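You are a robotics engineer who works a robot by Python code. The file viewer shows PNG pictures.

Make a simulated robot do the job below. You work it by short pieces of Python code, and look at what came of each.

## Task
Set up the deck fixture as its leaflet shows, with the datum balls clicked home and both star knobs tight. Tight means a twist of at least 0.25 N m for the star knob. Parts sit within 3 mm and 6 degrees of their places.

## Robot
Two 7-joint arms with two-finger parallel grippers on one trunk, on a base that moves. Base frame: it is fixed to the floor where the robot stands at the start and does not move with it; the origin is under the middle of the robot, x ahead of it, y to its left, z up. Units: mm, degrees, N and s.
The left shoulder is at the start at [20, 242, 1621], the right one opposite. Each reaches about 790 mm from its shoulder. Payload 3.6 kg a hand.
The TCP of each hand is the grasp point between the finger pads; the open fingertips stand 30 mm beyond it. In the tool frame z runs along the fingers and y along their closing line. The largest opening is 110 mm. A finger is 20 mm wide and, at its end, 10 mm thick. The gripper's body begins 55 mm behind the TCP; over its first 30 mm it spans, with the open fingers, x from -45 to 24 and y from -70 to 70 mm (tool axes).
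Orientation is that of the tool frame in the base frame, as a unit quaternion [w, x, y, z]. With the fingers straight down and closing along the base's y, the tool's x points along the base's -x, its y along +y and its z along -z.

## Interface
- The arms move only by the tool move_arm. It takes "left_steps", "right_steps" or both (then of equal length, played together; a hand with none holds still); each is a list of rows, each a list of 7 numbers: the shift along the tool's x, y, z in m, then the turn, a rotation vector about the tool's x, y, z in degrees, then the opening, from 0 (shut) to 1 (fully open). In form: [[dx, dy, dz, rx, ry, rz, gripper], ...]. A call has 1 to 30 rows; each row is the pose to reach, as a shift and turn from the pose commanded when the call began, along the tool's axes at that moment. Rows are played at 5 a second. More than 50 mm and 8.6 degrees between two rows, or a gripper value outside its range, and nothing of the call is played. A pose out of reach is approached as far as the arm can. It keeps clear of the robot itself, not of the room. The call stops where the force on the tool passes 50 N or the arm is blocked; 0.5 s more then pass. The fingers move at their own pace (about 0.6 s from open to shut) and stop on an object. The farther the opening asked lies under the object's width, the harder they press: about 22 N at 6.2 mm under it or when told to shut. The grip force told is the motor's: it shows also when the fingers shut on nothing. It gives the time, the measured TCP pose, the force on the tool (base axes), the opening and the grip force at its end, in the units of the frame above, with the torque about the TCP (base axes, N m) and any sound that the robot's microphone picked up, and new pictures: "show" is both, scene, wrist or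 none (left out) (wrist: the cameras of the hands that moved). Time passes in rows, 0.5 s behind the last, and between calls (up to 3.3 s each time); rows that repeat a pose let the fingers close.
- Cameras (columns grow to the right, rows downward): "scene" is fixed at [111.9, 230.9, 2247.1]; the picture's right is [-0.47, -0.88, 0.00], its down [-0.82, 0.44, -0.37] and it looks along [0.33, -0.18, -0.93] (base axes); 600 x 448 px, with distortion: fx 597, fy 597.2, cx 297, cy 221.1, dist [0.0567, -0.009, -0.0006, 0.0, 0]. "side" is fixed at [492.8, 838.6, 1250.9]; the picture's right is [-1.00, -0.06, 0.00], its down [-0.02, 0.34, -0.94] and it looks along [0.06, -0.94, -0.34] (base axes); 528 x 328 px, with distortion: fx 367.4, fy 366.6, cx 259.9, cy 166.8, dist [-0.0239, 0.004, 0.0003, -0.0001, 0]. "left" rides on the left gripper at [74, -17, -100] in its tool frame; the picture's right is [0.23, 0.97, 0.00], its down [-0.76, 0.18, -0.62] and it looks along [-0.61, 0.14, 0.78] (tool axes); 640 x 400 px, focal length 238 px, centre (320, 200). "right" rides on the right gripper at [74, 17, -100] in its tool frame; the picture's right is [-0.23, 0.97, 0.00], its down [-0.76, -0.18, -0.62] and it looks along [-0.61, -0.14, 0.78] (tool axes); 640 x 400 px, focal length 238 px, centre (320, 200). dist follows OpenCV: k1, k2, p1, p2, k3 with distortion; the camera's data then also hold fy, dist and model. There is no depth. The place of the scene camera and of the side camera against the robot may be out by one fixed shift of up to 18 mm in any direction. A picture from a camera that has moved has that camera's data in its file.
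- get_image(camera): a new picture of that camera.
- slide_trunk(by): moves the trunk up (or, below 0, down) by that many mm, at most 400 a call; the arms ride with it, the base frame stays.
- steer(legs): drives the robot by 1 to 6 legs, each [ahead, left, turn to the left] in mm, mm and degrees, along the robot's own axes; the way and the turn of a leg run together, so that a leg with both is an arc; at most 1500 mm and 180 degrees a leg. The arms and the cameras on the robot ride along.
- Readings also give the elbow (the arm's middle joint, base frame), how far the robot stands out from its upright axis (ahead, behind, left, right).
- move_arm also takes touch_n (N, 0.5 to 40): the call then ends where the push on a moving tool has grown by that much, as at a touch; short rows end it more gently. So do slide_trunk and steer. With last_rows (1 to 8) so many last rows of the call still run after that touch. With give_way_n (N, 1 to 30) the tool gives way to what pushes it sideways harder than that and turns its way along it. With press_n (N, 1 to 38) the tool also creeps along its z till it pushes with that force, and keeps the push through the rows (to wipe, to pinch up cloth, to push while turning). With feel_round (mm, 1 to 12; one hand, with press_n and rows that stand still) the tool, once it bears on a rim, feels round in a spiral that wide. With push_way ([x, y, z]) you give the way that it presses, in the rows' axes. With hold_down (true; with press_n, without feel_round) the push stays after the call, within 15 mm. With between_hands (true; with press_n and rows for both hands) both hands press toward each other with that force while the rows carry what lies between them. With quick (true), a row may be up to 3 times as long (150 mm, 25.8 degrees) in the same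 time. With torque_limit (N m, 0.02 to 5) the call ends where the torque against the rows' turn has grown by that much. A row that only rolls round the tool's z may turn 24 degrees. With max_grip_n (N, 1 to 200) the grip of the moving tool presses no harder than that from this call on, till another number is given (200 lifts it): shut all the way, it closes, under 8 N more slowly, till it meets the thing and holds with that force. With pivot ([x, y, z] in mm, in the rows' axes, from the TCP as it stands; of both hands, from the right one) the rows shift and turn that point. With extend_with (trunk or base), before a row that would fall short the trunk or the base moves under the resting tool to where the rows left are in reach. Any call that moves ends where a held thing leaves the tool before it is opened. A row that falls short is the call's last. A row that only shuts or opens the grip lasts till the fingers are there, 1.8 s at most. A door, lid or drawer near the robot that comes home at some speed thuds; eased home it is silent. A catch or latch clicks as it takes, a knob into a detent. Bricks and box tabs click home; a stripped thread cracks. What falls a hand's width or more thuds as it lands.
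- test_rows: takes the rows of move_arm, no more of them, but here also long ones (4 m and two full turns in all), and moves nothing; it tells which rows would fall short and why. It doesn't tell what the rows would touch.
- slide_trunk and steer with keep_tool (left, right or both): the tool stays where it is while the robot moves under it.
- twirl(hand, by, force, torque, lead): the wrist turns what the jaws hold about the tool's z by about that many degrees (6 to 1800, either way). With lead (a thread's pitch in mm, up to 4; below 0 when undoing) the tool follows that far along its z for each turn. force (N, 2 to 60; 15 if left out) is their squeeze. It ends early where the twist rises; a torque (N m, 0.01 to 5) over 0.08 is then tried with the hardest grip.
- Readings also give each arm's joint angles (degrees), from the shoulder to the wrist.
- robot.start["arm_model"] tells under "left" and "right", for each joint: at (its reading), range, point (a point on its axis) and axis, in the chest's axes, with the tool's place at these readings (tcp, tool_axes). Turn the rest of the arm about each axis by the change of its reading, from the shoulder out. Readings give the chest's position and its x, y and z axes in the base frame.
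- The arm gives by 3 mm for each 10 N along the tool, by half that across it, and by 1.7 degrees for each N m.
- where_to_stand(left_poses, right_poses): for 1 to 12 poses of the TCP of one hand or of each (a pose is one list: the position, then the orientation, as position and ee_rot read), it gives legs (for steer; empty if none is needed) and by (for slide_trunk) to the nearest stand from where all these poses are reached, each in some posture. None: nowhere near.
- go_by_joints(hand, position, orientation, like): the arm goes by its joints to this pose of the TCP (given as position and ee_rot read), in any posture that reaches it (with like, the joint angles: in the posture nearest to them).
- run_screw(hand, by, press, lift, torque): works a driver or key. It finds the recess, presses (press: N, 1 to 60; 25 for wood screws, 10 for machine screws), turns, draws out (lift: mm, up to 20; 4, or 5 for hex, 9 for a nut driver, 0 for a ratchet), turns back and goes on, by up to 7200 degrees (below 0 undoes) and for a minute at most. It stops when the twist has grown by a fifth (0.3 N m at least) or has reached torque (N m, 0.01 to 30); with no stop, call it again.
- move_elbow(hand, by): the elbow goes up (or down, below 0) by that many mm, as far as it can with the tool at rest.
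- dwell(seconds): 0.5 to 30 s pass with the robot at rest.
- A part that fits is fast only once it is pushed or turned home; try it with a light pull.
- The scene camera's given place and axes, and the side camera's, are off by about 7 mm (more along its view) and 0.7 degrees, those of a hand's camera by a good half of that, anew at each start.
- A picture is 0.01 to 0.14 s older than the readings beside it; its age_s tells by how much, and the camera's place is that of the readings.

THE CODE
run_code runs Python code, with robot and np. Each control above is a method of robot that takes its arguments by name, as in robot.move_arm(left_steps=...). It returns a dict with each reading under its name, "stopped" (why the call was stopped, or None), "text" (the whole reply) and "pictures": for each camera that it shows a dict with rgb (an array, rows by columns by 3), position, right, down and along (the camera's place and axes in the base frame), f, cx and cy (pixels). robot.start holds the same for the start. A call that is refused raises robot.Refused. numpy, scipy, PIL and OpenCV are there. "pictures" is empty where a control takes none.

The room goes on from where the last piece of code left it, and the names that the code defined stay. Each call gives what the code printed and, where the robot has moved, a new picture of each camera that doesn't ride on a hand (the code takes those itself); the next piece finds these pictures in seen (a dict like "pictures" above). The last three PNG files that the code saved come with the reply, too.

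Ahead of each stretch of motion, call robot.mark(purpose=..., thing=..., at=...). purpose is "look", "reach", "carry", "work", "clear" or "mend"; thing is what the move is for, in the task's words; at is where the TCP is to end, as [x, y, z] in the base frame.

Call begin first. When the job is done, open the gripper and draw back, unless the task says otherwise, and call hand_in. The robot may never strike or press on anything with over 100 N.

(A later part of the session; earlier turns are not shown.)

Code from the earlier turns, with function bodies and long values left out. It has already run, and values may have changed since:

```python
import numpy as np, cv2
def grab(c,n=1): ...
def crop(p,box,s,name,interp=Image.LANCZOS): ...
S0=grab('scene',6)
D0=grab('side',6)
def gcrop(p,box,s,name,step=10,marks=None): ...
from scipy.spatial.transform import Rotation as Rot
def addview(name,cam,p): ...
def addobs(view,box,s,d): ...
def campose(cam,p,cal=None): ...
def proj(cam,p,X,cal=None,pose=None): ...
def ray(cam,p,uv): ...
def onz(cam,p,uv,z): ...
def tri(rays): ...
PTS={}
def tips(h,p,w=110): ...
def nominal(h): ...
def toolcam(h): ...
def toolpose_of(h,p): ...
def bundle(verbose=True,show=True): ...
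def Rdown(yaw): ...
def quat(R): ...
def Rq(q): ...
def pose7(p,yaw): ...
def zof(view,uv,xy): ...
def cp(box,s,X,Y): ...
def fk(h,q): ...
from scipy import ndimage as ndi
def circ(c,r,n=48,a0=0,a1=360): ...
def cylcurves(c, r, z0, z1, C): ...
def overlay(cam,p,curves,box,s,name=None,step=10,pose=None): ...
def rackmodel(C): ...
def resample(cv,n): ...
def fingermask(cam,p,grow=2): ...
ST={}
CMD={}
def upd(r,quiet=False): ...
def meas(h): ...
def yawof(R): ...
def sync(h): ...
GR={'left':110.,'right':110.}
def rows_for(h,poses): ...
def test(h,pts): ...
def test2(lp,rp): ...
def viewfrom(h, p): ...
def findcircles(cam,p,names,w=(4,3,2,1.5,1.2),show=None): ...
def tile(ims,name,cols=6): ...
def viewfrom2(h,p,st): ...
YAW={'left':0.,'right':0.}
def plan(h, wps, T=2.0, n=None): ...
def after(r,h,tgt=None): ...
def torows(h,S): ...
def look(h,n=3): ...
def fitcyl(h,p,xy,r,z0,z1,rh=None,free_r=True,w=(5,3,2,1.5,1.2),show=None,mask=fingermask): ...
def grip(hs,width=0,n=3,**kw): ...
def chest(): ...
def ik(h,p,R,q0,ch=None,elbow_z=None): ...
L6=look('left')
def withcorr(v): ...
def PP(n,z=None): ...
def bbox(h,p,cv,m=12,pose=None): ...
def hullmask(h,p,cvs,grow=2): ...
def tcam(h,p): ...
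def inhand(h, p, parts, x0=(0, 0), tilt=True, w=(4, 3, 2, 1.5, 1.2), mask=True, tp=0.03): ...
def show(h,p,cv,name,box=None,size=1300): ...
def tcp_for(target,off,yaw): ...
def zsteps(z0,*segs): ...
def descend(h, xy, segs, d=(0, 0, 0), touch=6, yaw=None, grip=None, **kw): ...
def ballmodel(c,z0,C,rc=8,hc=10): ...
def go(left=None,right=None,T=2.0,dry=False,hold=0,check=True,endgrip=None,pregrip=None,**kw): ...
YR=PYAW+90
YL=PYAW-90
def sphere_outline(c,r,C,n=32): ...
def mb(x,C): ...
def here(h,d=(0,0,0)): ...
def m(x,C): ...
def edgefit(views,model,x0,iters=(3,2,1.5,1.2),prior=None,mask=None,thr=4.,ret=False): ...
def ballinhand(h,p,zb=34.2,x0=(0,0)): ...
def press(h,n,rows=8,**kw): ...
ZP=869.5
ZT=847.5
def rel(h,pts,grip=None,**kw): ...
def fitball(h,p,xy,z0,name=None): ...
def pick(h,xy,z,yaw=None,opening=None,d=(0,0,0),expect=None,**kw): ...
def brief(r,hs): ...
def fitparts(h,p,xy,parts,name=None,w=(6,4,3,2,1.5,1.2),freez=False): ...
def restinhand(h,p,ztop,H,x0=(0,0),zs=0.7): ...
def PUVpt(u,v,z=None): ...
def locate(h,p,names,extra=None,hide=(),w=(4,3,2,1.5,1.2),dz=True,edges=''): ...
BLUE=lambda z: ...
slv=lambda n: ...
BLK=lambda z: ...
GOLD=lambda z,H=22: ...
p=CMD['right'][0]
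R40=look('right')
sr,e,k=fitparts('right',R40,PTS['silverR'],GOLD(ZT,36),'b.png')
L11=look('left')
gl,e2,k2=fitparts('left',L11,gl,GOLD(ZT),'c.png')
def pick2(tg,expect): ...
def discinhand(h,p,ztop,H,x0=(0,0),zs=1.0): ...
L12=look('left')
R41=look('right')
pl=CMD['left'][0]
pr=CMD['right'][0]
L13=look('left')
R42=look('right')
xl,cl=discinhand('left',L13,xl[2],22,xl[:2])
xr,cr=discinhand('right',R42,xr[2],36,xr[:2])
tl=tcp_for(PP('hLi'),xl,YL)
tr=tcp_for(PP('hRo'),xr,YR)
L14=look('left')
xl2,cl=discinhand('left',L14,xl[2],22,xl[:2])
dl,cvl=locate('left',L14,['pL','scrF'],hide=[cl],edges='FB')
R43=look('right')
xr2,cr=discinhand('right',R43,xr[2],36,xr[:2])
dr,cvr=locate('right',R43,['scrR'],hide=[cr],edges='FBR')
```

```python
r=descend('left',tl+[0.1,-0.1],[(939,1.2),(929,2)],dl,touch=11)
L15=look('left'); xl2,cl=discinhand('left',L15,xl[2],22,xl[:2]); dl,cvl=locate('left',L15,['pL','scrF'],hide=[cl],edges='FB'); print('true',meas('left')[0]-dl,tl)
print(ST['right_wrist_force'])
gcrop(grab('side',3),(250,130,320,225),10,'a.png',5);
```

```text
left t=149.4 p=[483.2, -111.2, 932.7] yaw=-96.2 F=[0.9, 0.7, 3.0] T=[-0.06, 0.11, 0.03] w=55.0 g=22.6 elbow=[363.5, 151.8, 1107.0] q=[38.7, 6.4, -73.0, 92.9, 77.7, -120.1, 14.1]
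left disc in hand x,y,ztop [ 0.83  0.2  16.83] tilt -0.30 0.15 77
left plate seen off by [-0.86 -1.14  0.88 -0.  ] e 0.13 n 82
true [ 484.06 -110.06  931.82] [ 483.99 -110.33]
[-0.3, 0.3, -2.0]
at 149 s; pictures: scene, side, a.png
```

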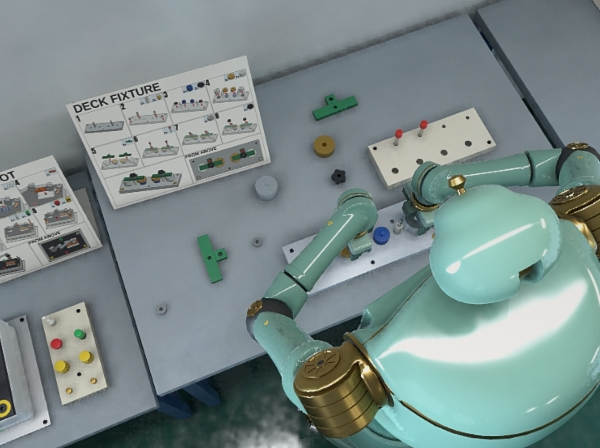

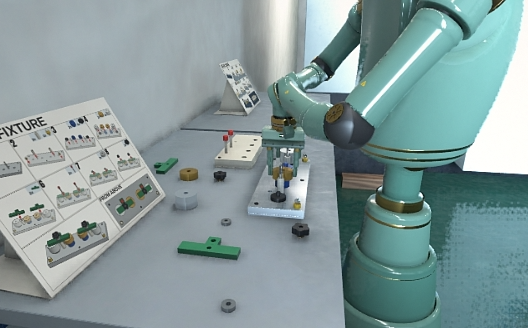

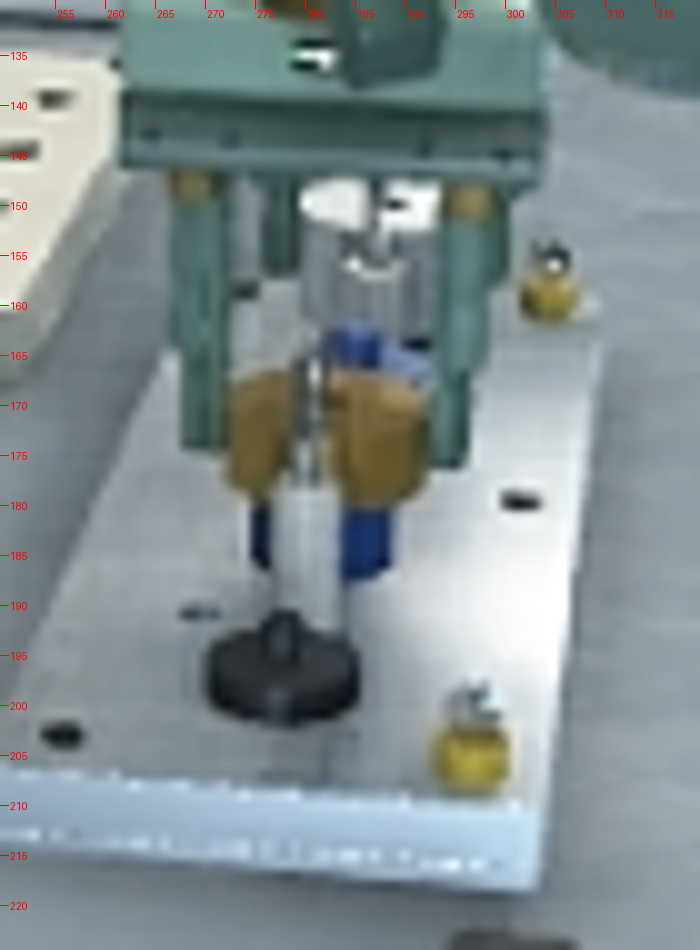

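```python
def steer(legs,**kw):
    h0=ST['robot x, y, heading'][2]; r=upd(robot.steer(legs=legs,**kw)); dh=r['robot x, y, heading'][2]-h0
    for h in('left','right'):
        if kw.get('keep_tool') not in(h,'both'): YAW[h]+=dh
        after(r,h)
    brief(r,['left','right']); print(r['robot x, y, heading'],r['chest position'],r['stands out']); return r
def preturn(xy,a):
    b=np.array(ST['robot x, y, heading'][:2]); return b+Rot.from_euler('z',-a,degrees=True).as_matrix()[:2,:2]@(np.array(xy)-b)
pl=CMD['left'][0]; pr=CMD['right'][0]; q=preturn([720,-195],25); print(q)
robot.mark(purpose='reach',thing='far brass disc',at=[770,-204,887])
r=go(left=[([pl[0],pl[1],997],YL,72,30),([630,184,1005],-187.5,76)],
     right=[([pr[0],pr[1],990],YR,72,30),([*q,1000],YR-25,76)],pregrip=70)
r=steer([[0,0,25]])
go(right=[([770,-204,960],YR,76,30),([770,-204,925],YR,76,20)],dry=True)
test('right',[([770,-204,950],YR),([770,-204,887],YR),([740,-204,1000],YR),([474,-199,1004],YR),([474,-199,932],YR),([474,-199,1000],YR),([729,-12,990],YR),([729,-12,892],YR),([700,-12,990],YR),([494,-20,990],YR),([494,-20,924],YR)]);
```

```text
[ 634.39 -424.36]
left t=153.9 p=[630.3, 184.5, 1002.3] yaw=172.3 F=[0.3, 0.0, -0.3] T=[0.0, 0.03, 0.0] w=75.0 g=0.1 elbow=[364.4, 288.5, 1167.6] q=[45.6, 31.5, -43.8, 82.3, 91.9, -122.6, -118.9]
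right t=153.9 p=[636.0, -424.1, 999.1] yaw=59.1 F=[-0.2, 0.4, 0.5] T=[0.03, -0.01, 0.01] w=75.6 g=0.2 elbow=[385.2, -571.2, 1215.2] q=[44.1, 52.5, -51.9, 92.4, 97.0, -106.7, 10.6]
left t=155.6 p=[461.2, 355.6, 1003.3] yaw=-162.4 F=[-0.3, -0.4, 0.3] T=[0.02, -0.01, -0.01] w=75.0 g=0.0 elbow=[173.2, 338.1, 1168.9] q=[45.6, 31.5, -43.8, 82.4, 91.8, -122.5, -118.7]
right t=155.6 p=[721.1, -193.5, 999.0] yaw=84.2 F=[0.6, 0.2, 0.1] T=[0.0, 0.0, 0.02] w=75.6 g=0.2 elbow=[559.8, -434.3, 1213.1] q=[44.1, 52.5, -51.9, 92.4, 97.0, -106.7, 10.6]
[159.9, -114.9, 30.0] [172.1, -107.7, 1355.4] [598.0, 318.0, 466.0, 552.0]
6 rows; every row is in reach
right every row is in reach
at 156 s; pictures: scene, side
```

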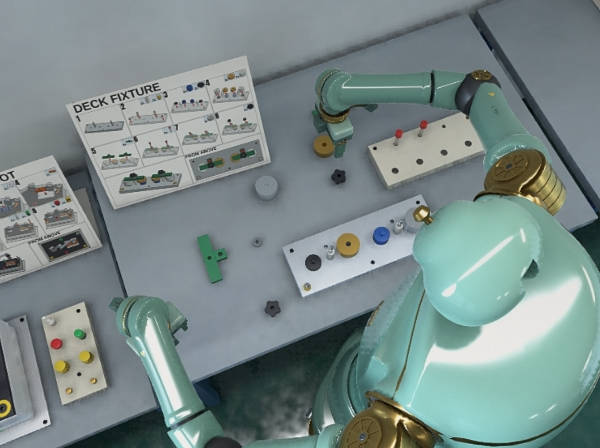

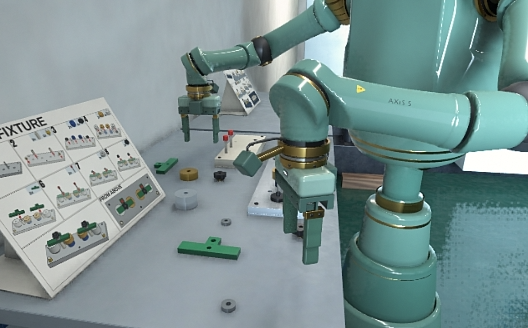

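```python
print('leaflet bottom',onz('scene',S0,(114.6,209),846.5),onz('scene',S0,(270.7,162.3),846.5))
print('top right',tri([ray('scene',S0,(246,55.5)),ray('side',D0,(103,96.5))]),'bottom right',tri([ray('scene',S0,(270.7,162.3)),ray('side',D0,(165,194.5))]))
r=go(right=[([769,-203,960],YR,76,30),([769,-203,925],YR,76,20)])
R44=look('right'); g2,e,k=fitparts('right',R44,[769,-203],GOLD(ZT),'b.png'); fitparts('right',R44,g2,GOLD(ZT),freez=True)
crop(R44,(0,0,640,300),2.5,'a.png');
```

```text
leaflet bottom [867.1  353.39 846.5 ] [798.03 -59.98 846.5 ]
top right [ 944.47  -83.36 1110.83] bottom right [796.99 -58.78 852.16]
right t=157.8 p=[769.0, -202.9, 924.8] yaw=83.5 F=[-0.5, 0.2, 0.0] T=[0.0, -0.01, -0.01] w=75.6 g=0.1 elbow=[558.0, -391.9, 1181.2] q=[43.1, 43.0, -50.7, 69.0, 86.5, -95.2, -8.1]
part at [ 768.78 -202.93   -0.  ] off [-0.22  0.07] e 0.11 n 112
part at [ 768.79 -202.86   -0.25] off [0.01 0.07] e 0.13 n 109
at 158 s; pictures: scene, side, b.png, a.png
```

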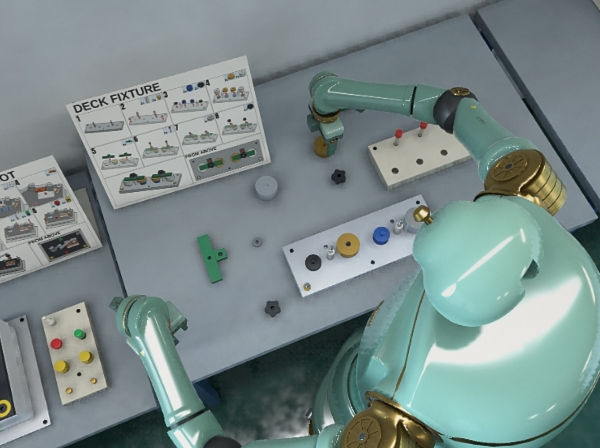

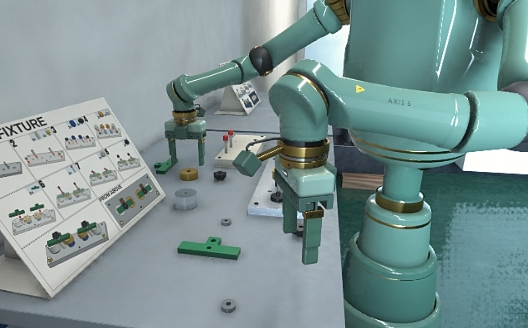

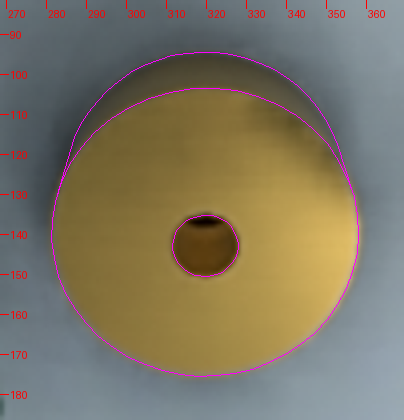

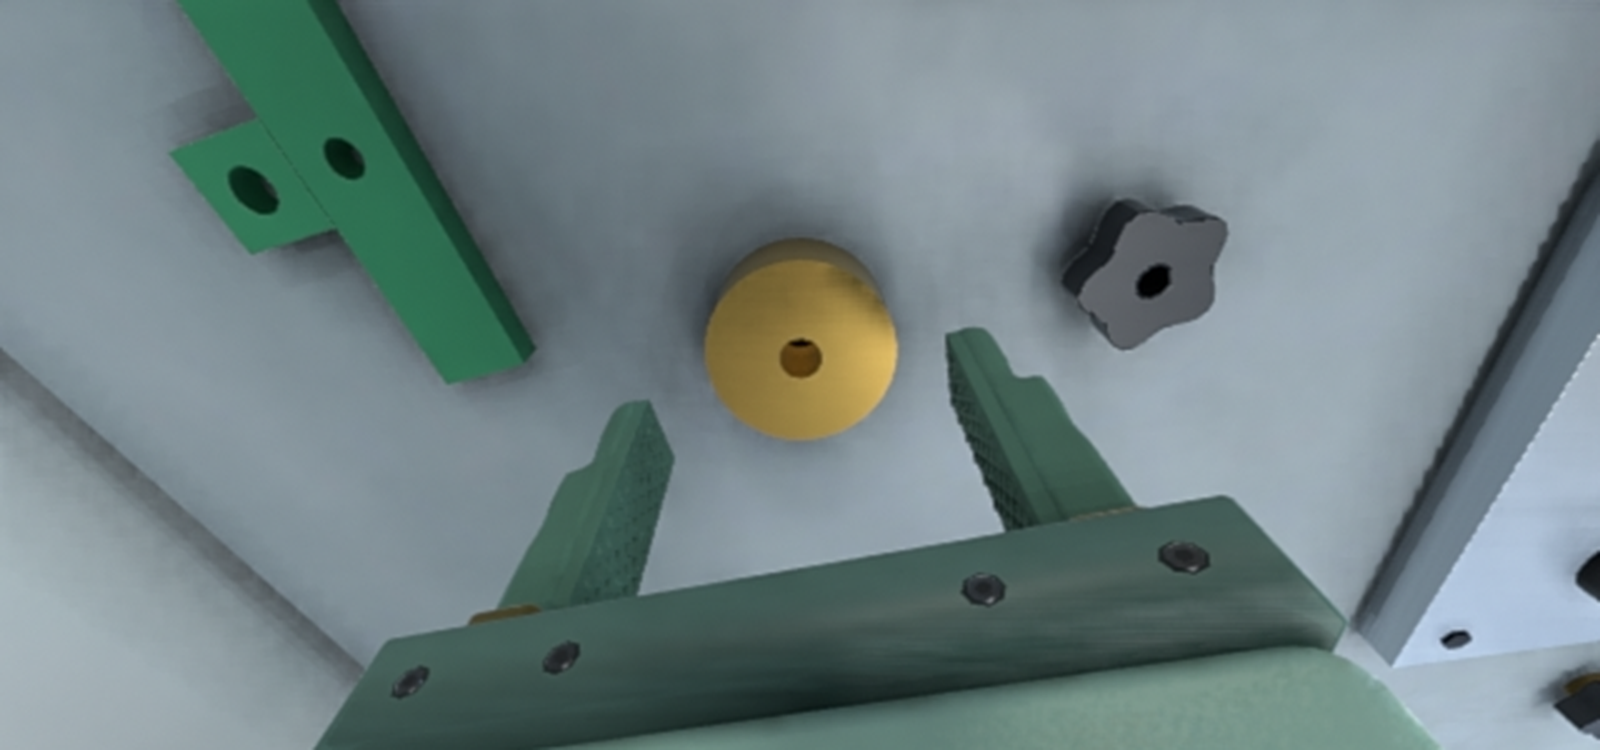

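```python
r=pick('right',g2,886.3,YR,72,expect=56)
R45=look('right'); xr,cr=discinhand('right',R45,16.8,22)
p=CMD['right'][0]; t=tcp_for(PP('hRi'),xr,YR)
robot.mark(purpose='carry',thing='second brass disc onto the blue rest',at=[*t,932])
r=go(right=[([p[0]-3,p[1],925],YR,0,25),([p[0]-100,p[1],995],YR,0),([t[0]+12,t[1],995],YR,0),([*t,982],YR,0,22),([*t,954],YR,0,16)])
R46=look('right'); xr,cr=discinhand('right',R46,xr[2],22,xr[:2])
d,cv=locate('right',R46,['pR','scrF'],hide=[cr],edges='FB')
t=tcp_for(PP('hRi'),xr,YR); print('true',meas('right')[0]-d,'want',t)
show('right',R46,cr+cv+cylcurves(PP('hRi'),20,ZP,ZP+24,campose('right',R46)[0])[1:2],'a.png',(150,0,480,240));
```

```text
right t=159.9 p=[769.1, -204.0, 887.5] yaw=83.5 F=[0.2, -1.4, 0.2] T=[0.01, 0.0, -0.01] w=72.4 g=0.1 elbow=[552.9, -371.8, 1170.7] q=[41.8, 39.3, -51.0, 61.5, 82.3, -89.0, -13.8]
right t=160.7 p=[769.0, -203.8, 887.3] yaw=83.5 F=[-1.0, 1.1, 0.7] T=[-0.03, -0.06, 0.03] w=55.5 g=22.1 elbow=[550.8, -378.2, 1168.5] q=[41.8, 39.3, -51.0, 61.6, 82.3, -88.9, -13.8]
  >> ['right_mean force: [-0.11, 0.14, 0.24]']
right disc in hand x,y,ztop [-0.13 -0.27 17.71] tilt 0.09 0.13 91
right t=163.8 p=[473.4, -200.2, 953.7] yaw=84.1 F=[0.6, 0.2, -4.5] T=[-0.02, -0.01, 0.04] w=55.5 g=21.4 elbow=[500.3, -485.4, 1181.7] q=[22.8, 58.2, -65.3, 134.5, 73.3, -104.0, 48.4]
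right disc in hand x,y,ztop [-0.34 -0.3  18.04] tilt 0.14 0.18 82
right plate seen off by [-0.13  1.06  0.29  0.04] e 0.09 n 74
true [ 473.53 -201.26  953.41] want [ 474.16 -199.27]
at 164 s; pictures: scene, side, a.png
```

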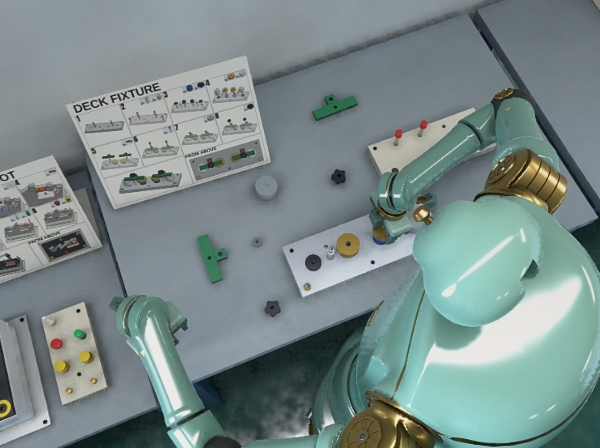

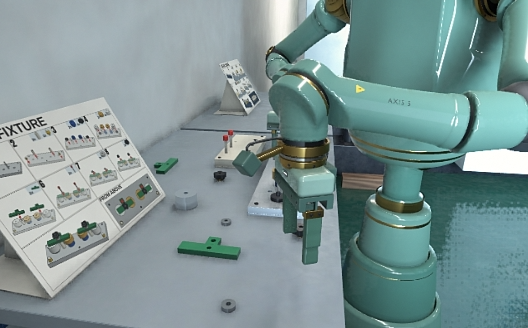

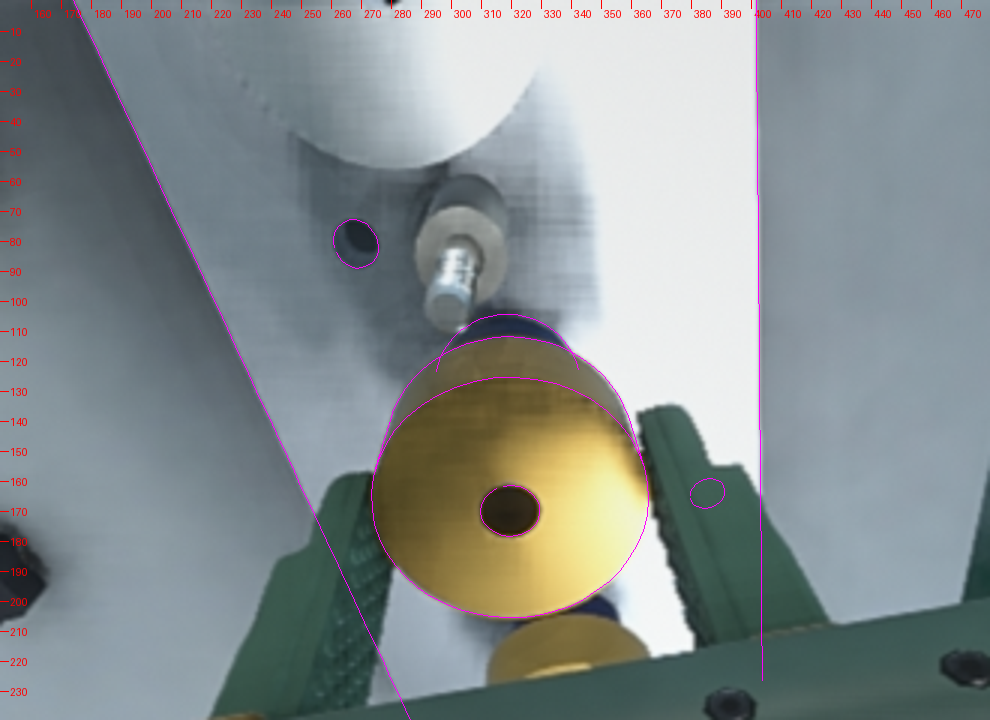

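```python
r=descend('right',t+[0.15,0.35],[(947,2.5),(938,1.8),(930,2)],d,touch=11)
R47=look('right'); xr2,cr=discinhand('right',R47,xr[2],22,xr[:2]); d,cv=locate('right',R47,['pR'],hide=[cr],edges='FB'); tr=meas('right')[0]-d; print('true',tr,t,'disc top',tr[2]-xr2[2])
assert abs(tr[2]-xr2[2]-915.4)<1.5
p=CMD['right'][0]
robot.mark(purpose='reach',thing='second silver disc',at=[729,-12,892])
r=go(right=[([p[0],p[1],985],YR,72,30),([p[0]+50,p[1]+15,995],YR,74),([715,-20,975],YR,74),([728,-11.5,960],YR,74,25),([728,-11.5,940],YR,74,20)],pregrip=70)
R48=look('right'); s2,e,k=fitparts('right',R48,[728,-11.5],GOLD(ZT,36),'b.png'); fitparts('right',R48,s2,GOLD(ZT,36),freez=True)
crop(R48,(0,0,640,300),2.5,'a.png');
```

```text
right t=166.5 p=[475.0, -198.2, 931.7] yaw=84.1 F=[0.8, -2.5, 4.5] T=[-0.01, 0.03, -0.02] w=55.5 g=22.6 elbow=[498.9, -479.9, 1174.0] q=[21.6, 56.4, -65.9, 130.5, 70.4, -101.7, 45.9]
right disc in hand x,y,ztop [-0.42 -0.35 18.12] tilt 0.10 0.16 85
right plate seen off by [ 0.11  0.77 -1.09  0.05] e 0.10 n 71
true [ 474.89 -198.97  932.79] [ 474.16 -199.27] disc top 914.6726717704335
right t=170.8 p=[727.0, -12.3, 938.7] yaw=83.8 F=[-0.1, 0.6, 0.6] T=[0.0, 0.02, -0.01] w=73.9 g=0.0 elbow=[562.0, -241.6, 1180.5] q=[54.3, 17.7, -57.5, 55.0, 81.5, -100.1, 6.0]
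part at [728.27 -12.39   0.  ] off [ 0.27 -0.89] e 0.15 n 78
part at [728.26 -12.45   0.12] off [-0.02 -0.06] e 0.16 n 80
at 171 s; pictures: scene, side, b.png, a.png
```

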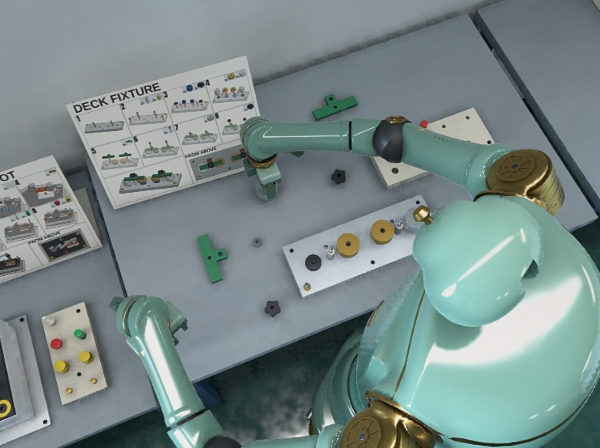

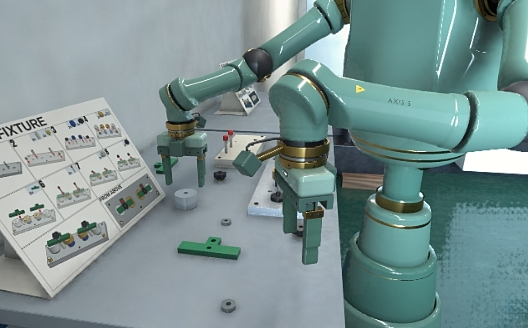

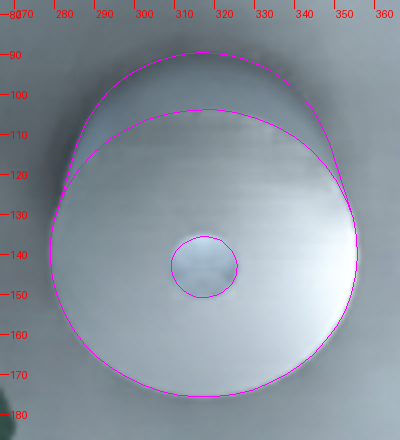

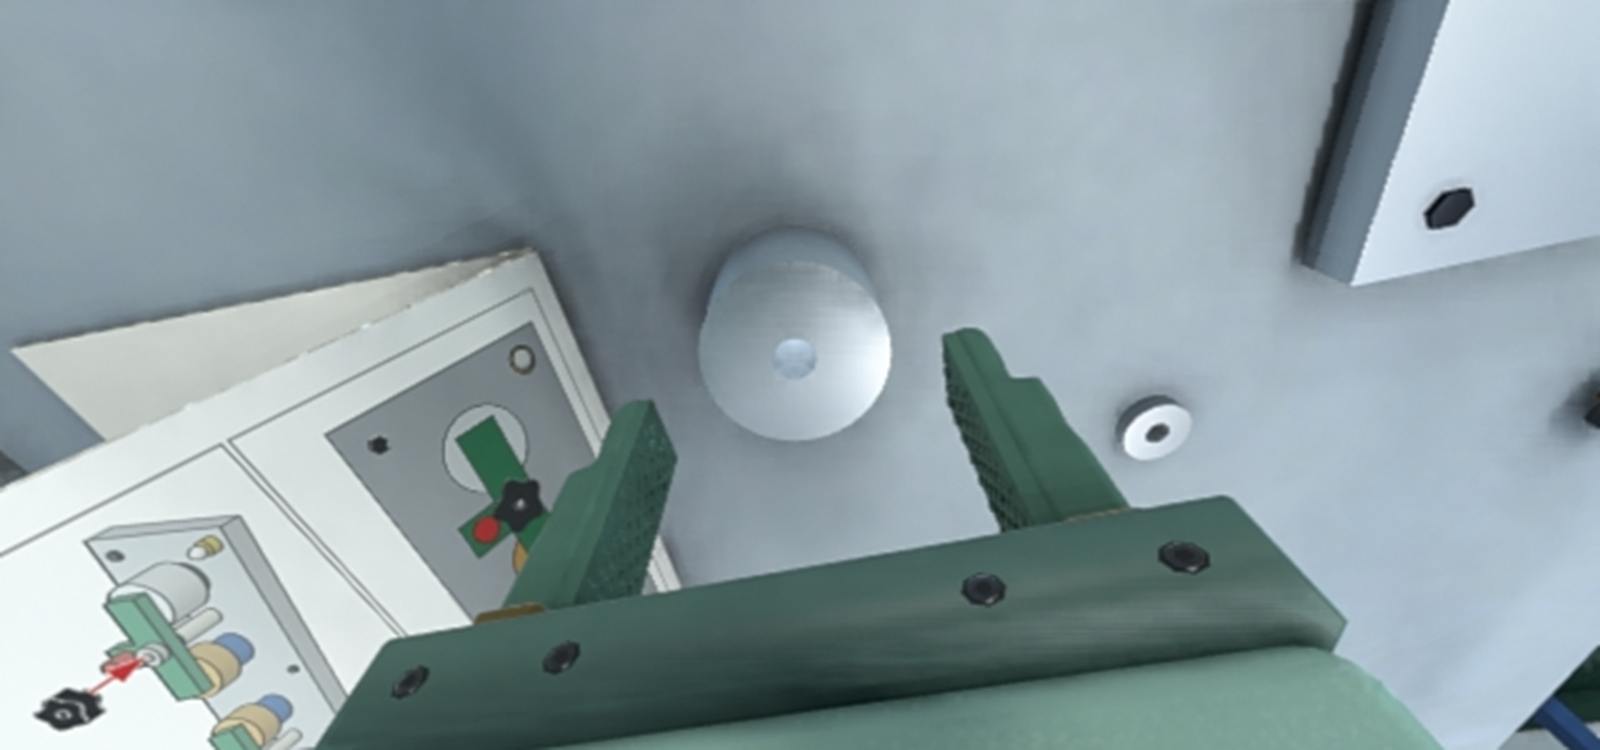

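```python
r=pick('right',s2,892.3,YR,72,expect=56)
R49=look('right'); xr,cr=discinhand('right',R49,9,36)
p=CMD['right'][0]; t=tcp_for(PP('hLo'),xr,YR)
robot.mark(purpose='carry',thing='second silver disc onto the black rest',at=[*t,925])
r=go(right=[([p[0]-5,p[1],930],YR,0,25),([p[0]-90,p[1]+5,985],YR,0),([t[0]+14,t[1]+4,985],YR,0),([*t,972],YR,0,22),([*t,946],YR,0,16)])
R50=look('right'); xr,cr=discinhand('right',R50,xr[2],36,xr[:2])
d,cv=locate('right',R50,['pL'],hide=[cr],edges='FBL')
t=tcp_for(PP('hLo'),xr,YR); print('true',meas('right')[0]-d,'want',t)
show('right',R50,cr+cv,'a.png',(150,0,480,240)); crop(R49,(0,100,300,300),5,'b.png');
```

```text
right t=173.2 p=[728.6, -11.5, 893.4] yaw=83.8 F=[0.2, 1.0, 0.2] T=[-0.01, 0.0, 0.03] w=71.5 g=0.1 elbow=[547.0, -220.3, 1176.2] q=[53.4, 12.9, -58.2, 42.5, 76.1, -89.8, -3.4]
right t=174.0 p=[728.6, -11.8, 893.3] yaw=83.8 F=[-1.0, -0.2, 1.9] T=[0.06, 0.01, -0.02] w=54.5 g=21.9 elbow=[549.3, -223.1, 1174.2] q=[53.4, 12.8, -58.1, 42.2, 76.1, -89.6, -3.6]
  >> ['right_mean force: [-0.15, 0.32, 0.77]']
right disc in hand x,y,ztop [-0.33 -0.35  8.64] tilt -0.11 0.14 58
right t=176.9 p=[493.4, -20.2, 943.4] yaw=83.8 F=[-0.2, -0.4, -2.5] T=[0.02, -0.02, -0.01] w=54.5 g=22.3 elbow=[529.6, -306.0, 1131.3] q=[40.4, 25.4, -71.5, 106.7, 83.0, -116.8, 56.4]
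right disc in hand x,y,ztop [-0.4  -0.36  8.66] tilt -0.16 0.18 77
right plate seen off by [ 0.32  0.96 -0.28  0.  ] e 0.07 n 70
true [493.08 -21.16 943.68] want [493.67 -20.39]
at 177 s; pictures: scene, side, a.png, b.png
```

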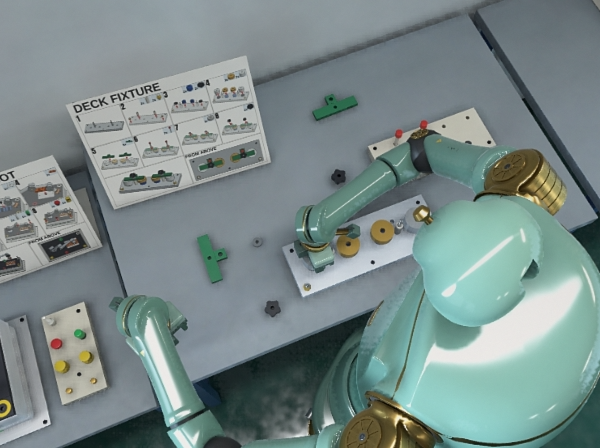

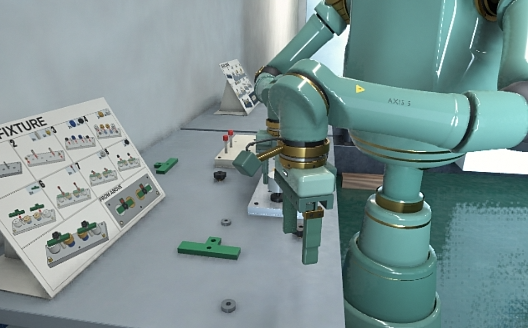

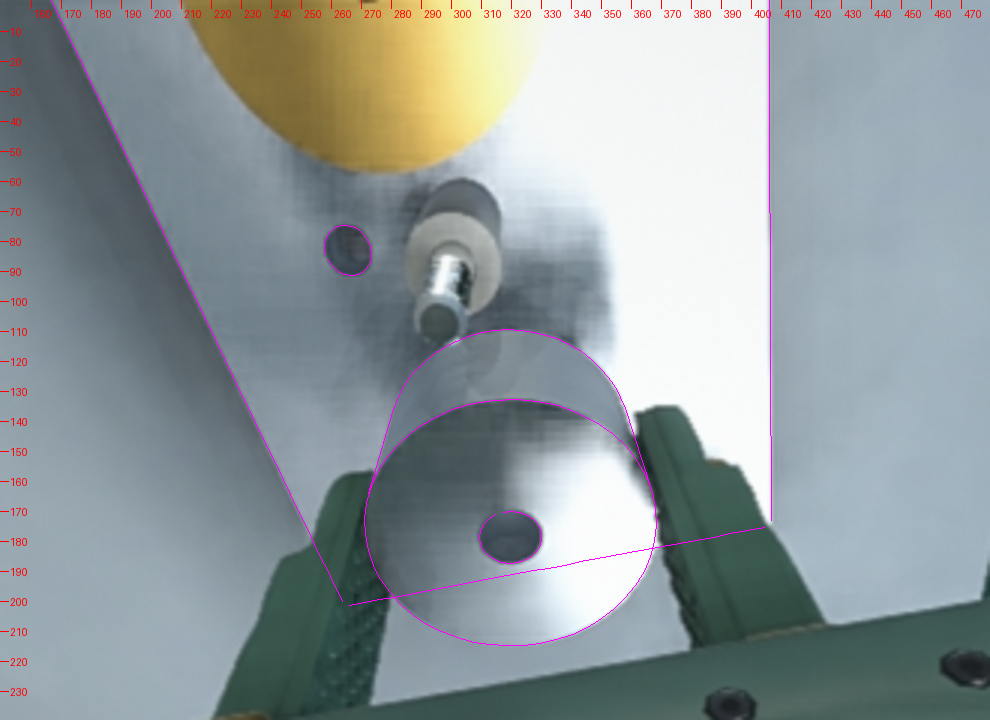

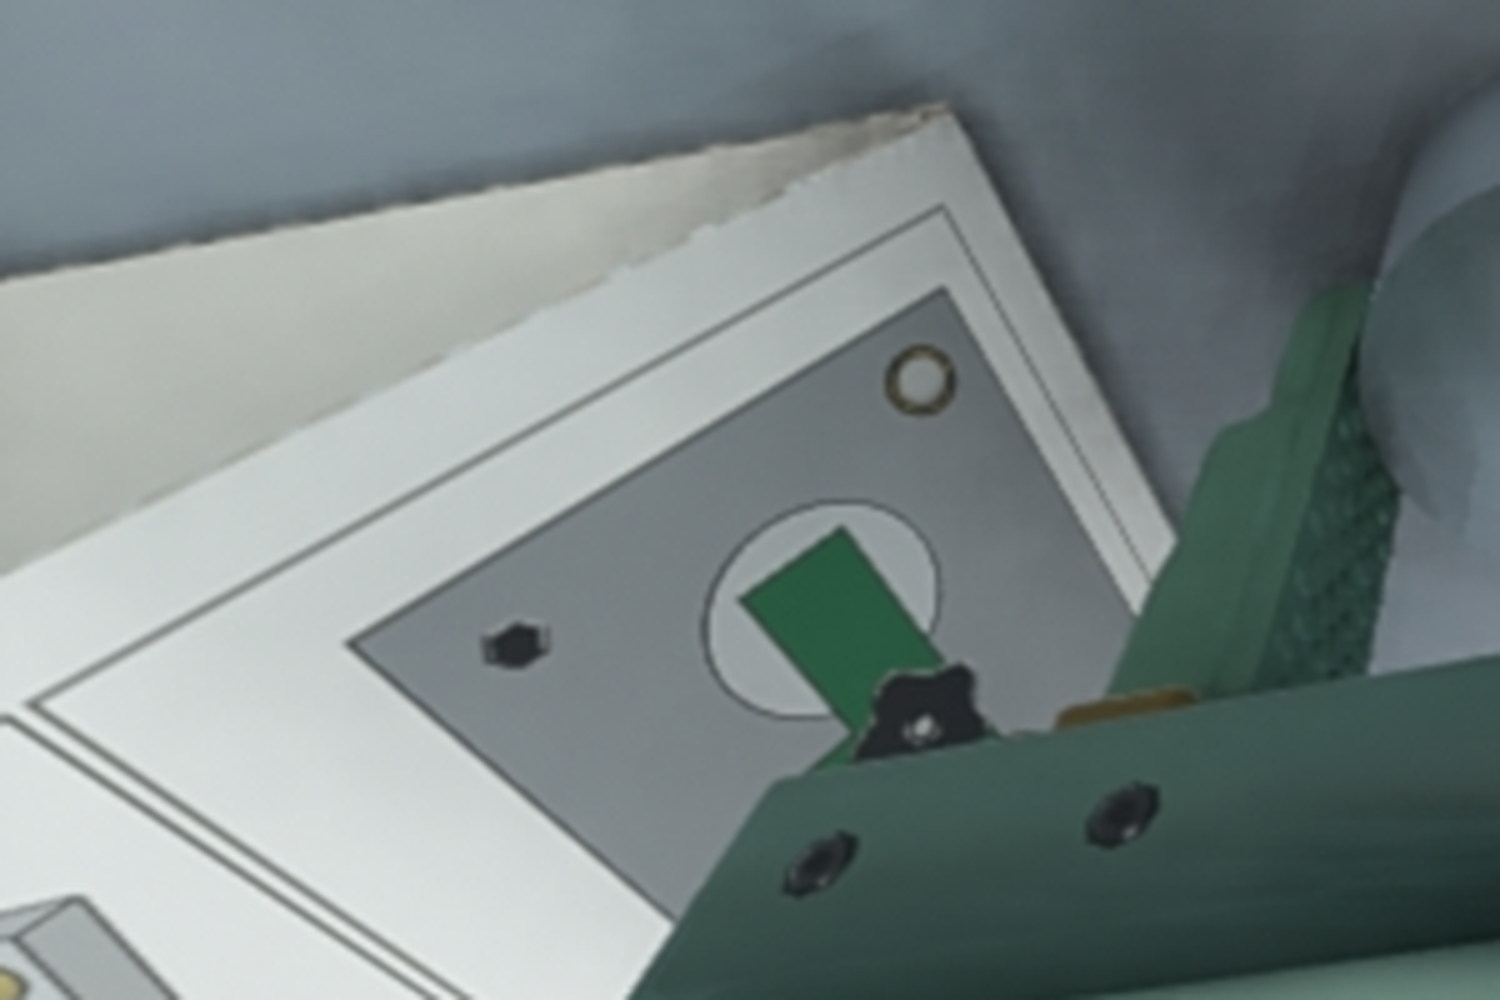

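```python
r=descend('right',t+[0.3,0.4],[(938,2.5),(929,1.8),(921,2)],d,touch=10)
R51=look('right'); xr2,cr=discinhand('right',R51,xr[2],36,xr[:2]); d,cv=locate('right',R51,['pL'],hide=[cr],edges='FBL'); tr=meas('right')[0]-d; print('true',tr,t,'disc top',tr[2]-xr2[2])
SD=[60,14,14,42,28,4.4,5.4]
def strapcurves(c,ang,z,dims=None,sg=1,holes=True):
    a,b,cc,e,hp,r1,r2=SD if dims is None else dims
    v=np.array([np.cos(np.radians(ang)),np.sin(np.radians(ang)),0]); u=np.array([-v[1],v[0],0]); c=np.array([c[0],c[1],z])
    P_=[(-a,-b),(a,-b),(a,b),(cc,b),(cc,e),(-cc,e),(-cc,b),(-a,b)]; P_=[c+u*x+v*y for x,y in P_]
    cv=[np.linspace(P_[i],P_[(i+1)%8],(30 if i==0 else 12 if i in(2,6) else 8)+2)[1:-1] for i in range(8)]
    if holes: cv+=[circ(c,r1,24),circ(c+v*hp,r2,24)]
    return cv
m=lambda x,C: strapcurves(x[:2],x[2],x[3],x[4:])
x,e,k=edgefit([('right',R44,None)],m,[*(onz('right',R44,cp((0,0),2.5,344,158),857.5)[:2]),-5.2,857.5,*SD],prior=[3,3,2,.3,2,2,2,2,.05,1,1],ret=True,iters=(4,3,2,1.5,1.2)); print(x,e,k); STR=x.copy()
show('right',R44,m(x,None),'a.png',(50,0,230,165))
x,e,k=edgefit([withcorr('L6')],m,[631.3,198.3,-97.5,856.6,*SD],prior=[3,3,2,.3,2,2,2,2,.05,1,1],ret=True,iters=(2,1.5,1.2)); print(x,e,k)
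overlay('left',L6,m(x,None),(380,150,490,245),10,'b.png',pose=withcorr('L6')[2]);
```

```text
right t=179.5 p=[494.5, -18.8, 923.8] yaw=83.9 F=[0.0, -0.4, 7.3] T=[-0.06, 0.02, 0.0] w=54.5 g=22.2 elbow=[520.1, -307.6, 1125.1] q=[38.6, 24.8, -71.3, 103.2, 79.0, -112.6, 52.0]
right disc in hand x,y,ztop [-0.47 -0.24  8.86] tilt -0.25 0.14 69
right plate seen off by [0.02 0.8  0.13 0.04] e 0.15 n 73
true [494.48 -19.6  923.67] [493.67 -20.39] disc top 914.810867457771
[ 862.04 -288.94   -4.45  857.67   62.28   14.08   13.09   42.05   28.03    4.68    5.65] 0.09074278489507343 99
[631.89 198.35 -97.96 856.61  62.18  14.05  13.08  42.24  28.     4.44   5.46] 0.05698936938132182 129
at 180 s; pictures: scene, side, a.png, b.png
```

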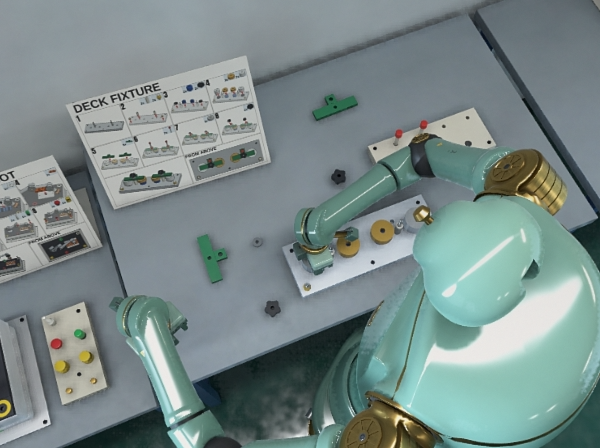

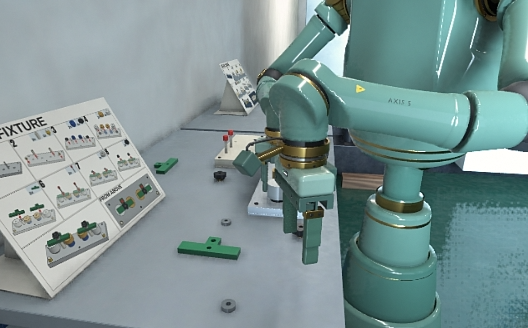

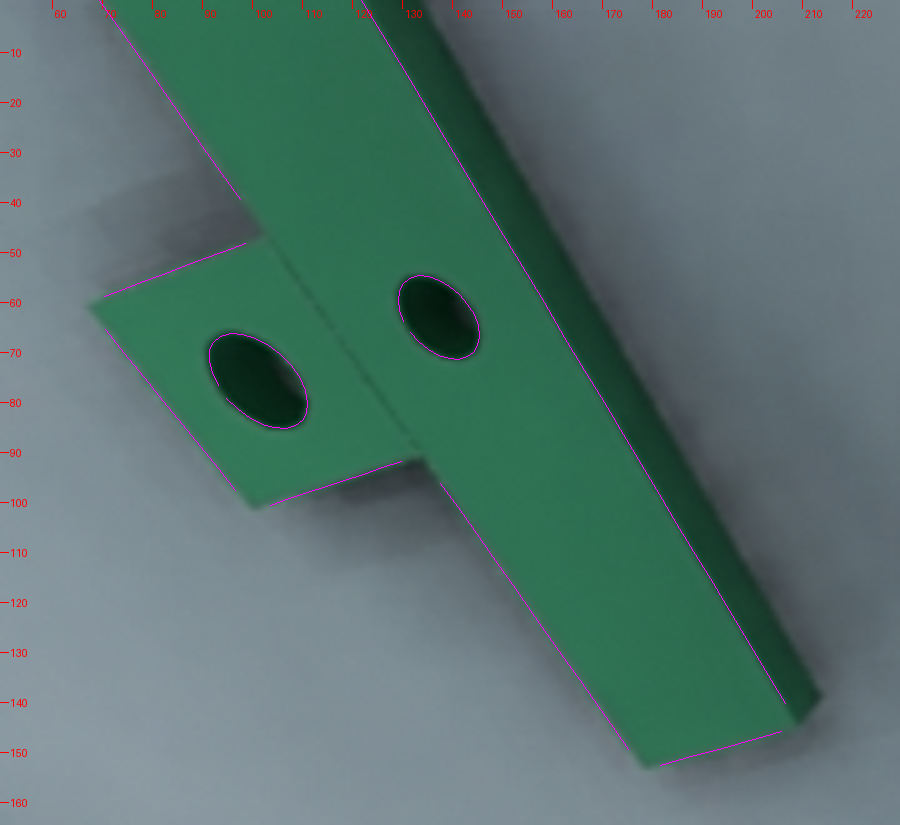

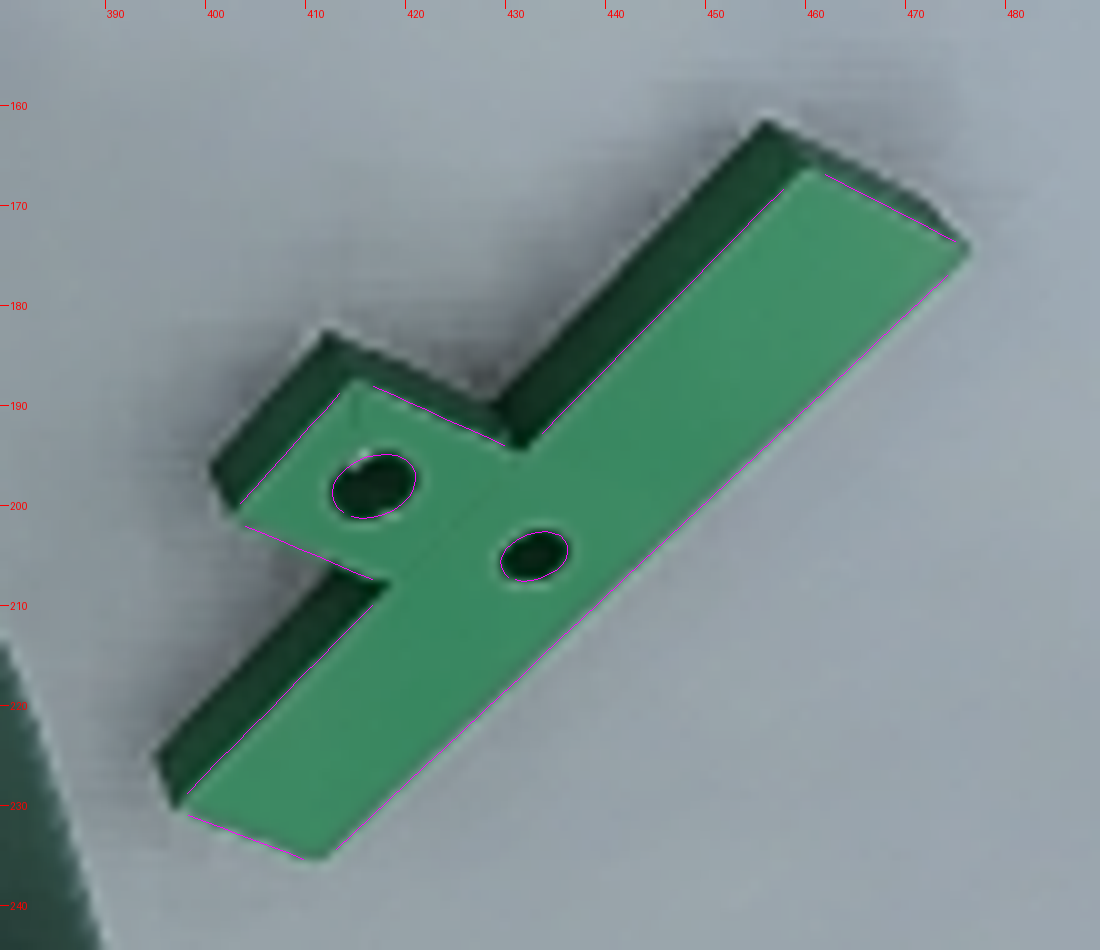

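```python
SD=[62,14,13,42,28,4.5,5.5]
p=CMD['right'][0]
robot.mark(purpose='reach',thing='far strap',at=[876,-290,882])
r=go(right=[([p[0],p[1],980],YR,72,30),([p[0]+50,p[1]-25,990],YR,74),([790,-240,975],85,76)],pregrip=70)
r=steer([[0,0,20]],keep_tool='right')
test('right',[([876,-290,925],85.5),([876,-290,882],85.5)])
r=go(right=[([872,-289,950],85.5,76,30),([876,-290,920],85.5,76,18)])
R52=look('right')
def fitstrap(h,p,c,ang,z,zs=0.7,name=None,w=(5,4,3,2,1.5,1.2),M=None):
    m=lambda x,C: strapcurves(x[:2],x[2],x[3])
    x,e,k=edgefit([(h,p,None)],m,[c[0],c[1],ang,z],prior=[8,8,3,zs],ret=True,iters=w,mask=(lambda c_,p_:M) if M is not None else gripmask); print('strap at',x,'e %.2f n %d'%(e,k))
    if name: show(h,p,m(x,None),name)
    return x
def gripmask(h,p,w=None):
    # fingers and body by their geometry, since the straps are green too
    w=ST[h+'_width'] if w is None else w; q=toolcam(h); M=np.zeros((400,640),np.uint8)
    for s in(-1,1):
        for x0,t,z0,z1 in((10,11,8,31),(10.5,17,-55,9)):
            X=np.array([[a*x0,s*(w/2+b),z] for a in(-1,1) for b in(0,t) for z in(z0,z1)])
            cv2.fillConvexPoly(M,cv2.convexHull(proj(h,q,X).round().astype(np.int32)),1)
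    body={'left':[(60,270),(132,222),(520,279),(640,400),(0,400),(0,300)],'right':[(155,255),(492,197),(560,260),(640,330),(640,400),(60,400)]}[h]
    cv2.fillPoly(M,[np.array(body,np.int32)],1)
    return ndi.binary_dilation(M>0,iterations=2)
xs=fitstrap('right',R52,[862,-289],-4.45,857.6,name='b.png'); crop(R52,(0,0,640,300),2.5,'a.png');
```

```text
right t=183.5 p=[788.7, -241.8, 973.6] yaw=84.7 F=[0.6, -0.5, -1.0] T=[-0.01, -0.01, -0.03] w=75.6 g=0.0 elbow=[562.5, -417.0, 1204.7] q=[45.4, 49.3, -48.5, 72.0, 93.3, -101.3, -10.0]
left t=186.8 p=[282.9, 430.1, 1003.1] yaw=-142.6 F=[-0.4, -0.4, -0.1] T=[0.0, 0.0, -0.02] w=75.0 g=0.0 elbow=[19.5, 321.8, 1170.2] q=[45.6, 31.5, -43.8, 82.4, 91.8, -122.5, -118.7]
right t=186.8 p=[788.7, -240.9, 972.3] yaw=84.9 F=[-0.4, -0.1, 0.3] T=[0.04, -0.02, -0.01] w=75.6 g=0.1 elbow=[623.3, -420.0, 1317.3] q=[15.0, 86.0, -45.2, 90.8, 103.4, -67.8, -12.0]
[157.7, -114.7, 50.1] [168.8, -103.8, 1355.8] [598.0, 328.0, 466.0, 624.0]
right every row is in reach
right t=189.1 p=[876.4, -291.3, 921.5] yaw=85.4 F=[-0.2, 0.0, -0.1] T=[-0.01, -0.03, 0.01] w=75.6 g=0.0 elbow=[628.9, -369.0, 1237.3] q=[24.9, 67.6, -41.1, 50.7, 105.1, -76.2, -39.9]
strap at [ 861.19 -289.92   -4.53  859.1 ] e 0.10 n 122
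at 189 s; pictures: scene, side, b.png, a.png
```

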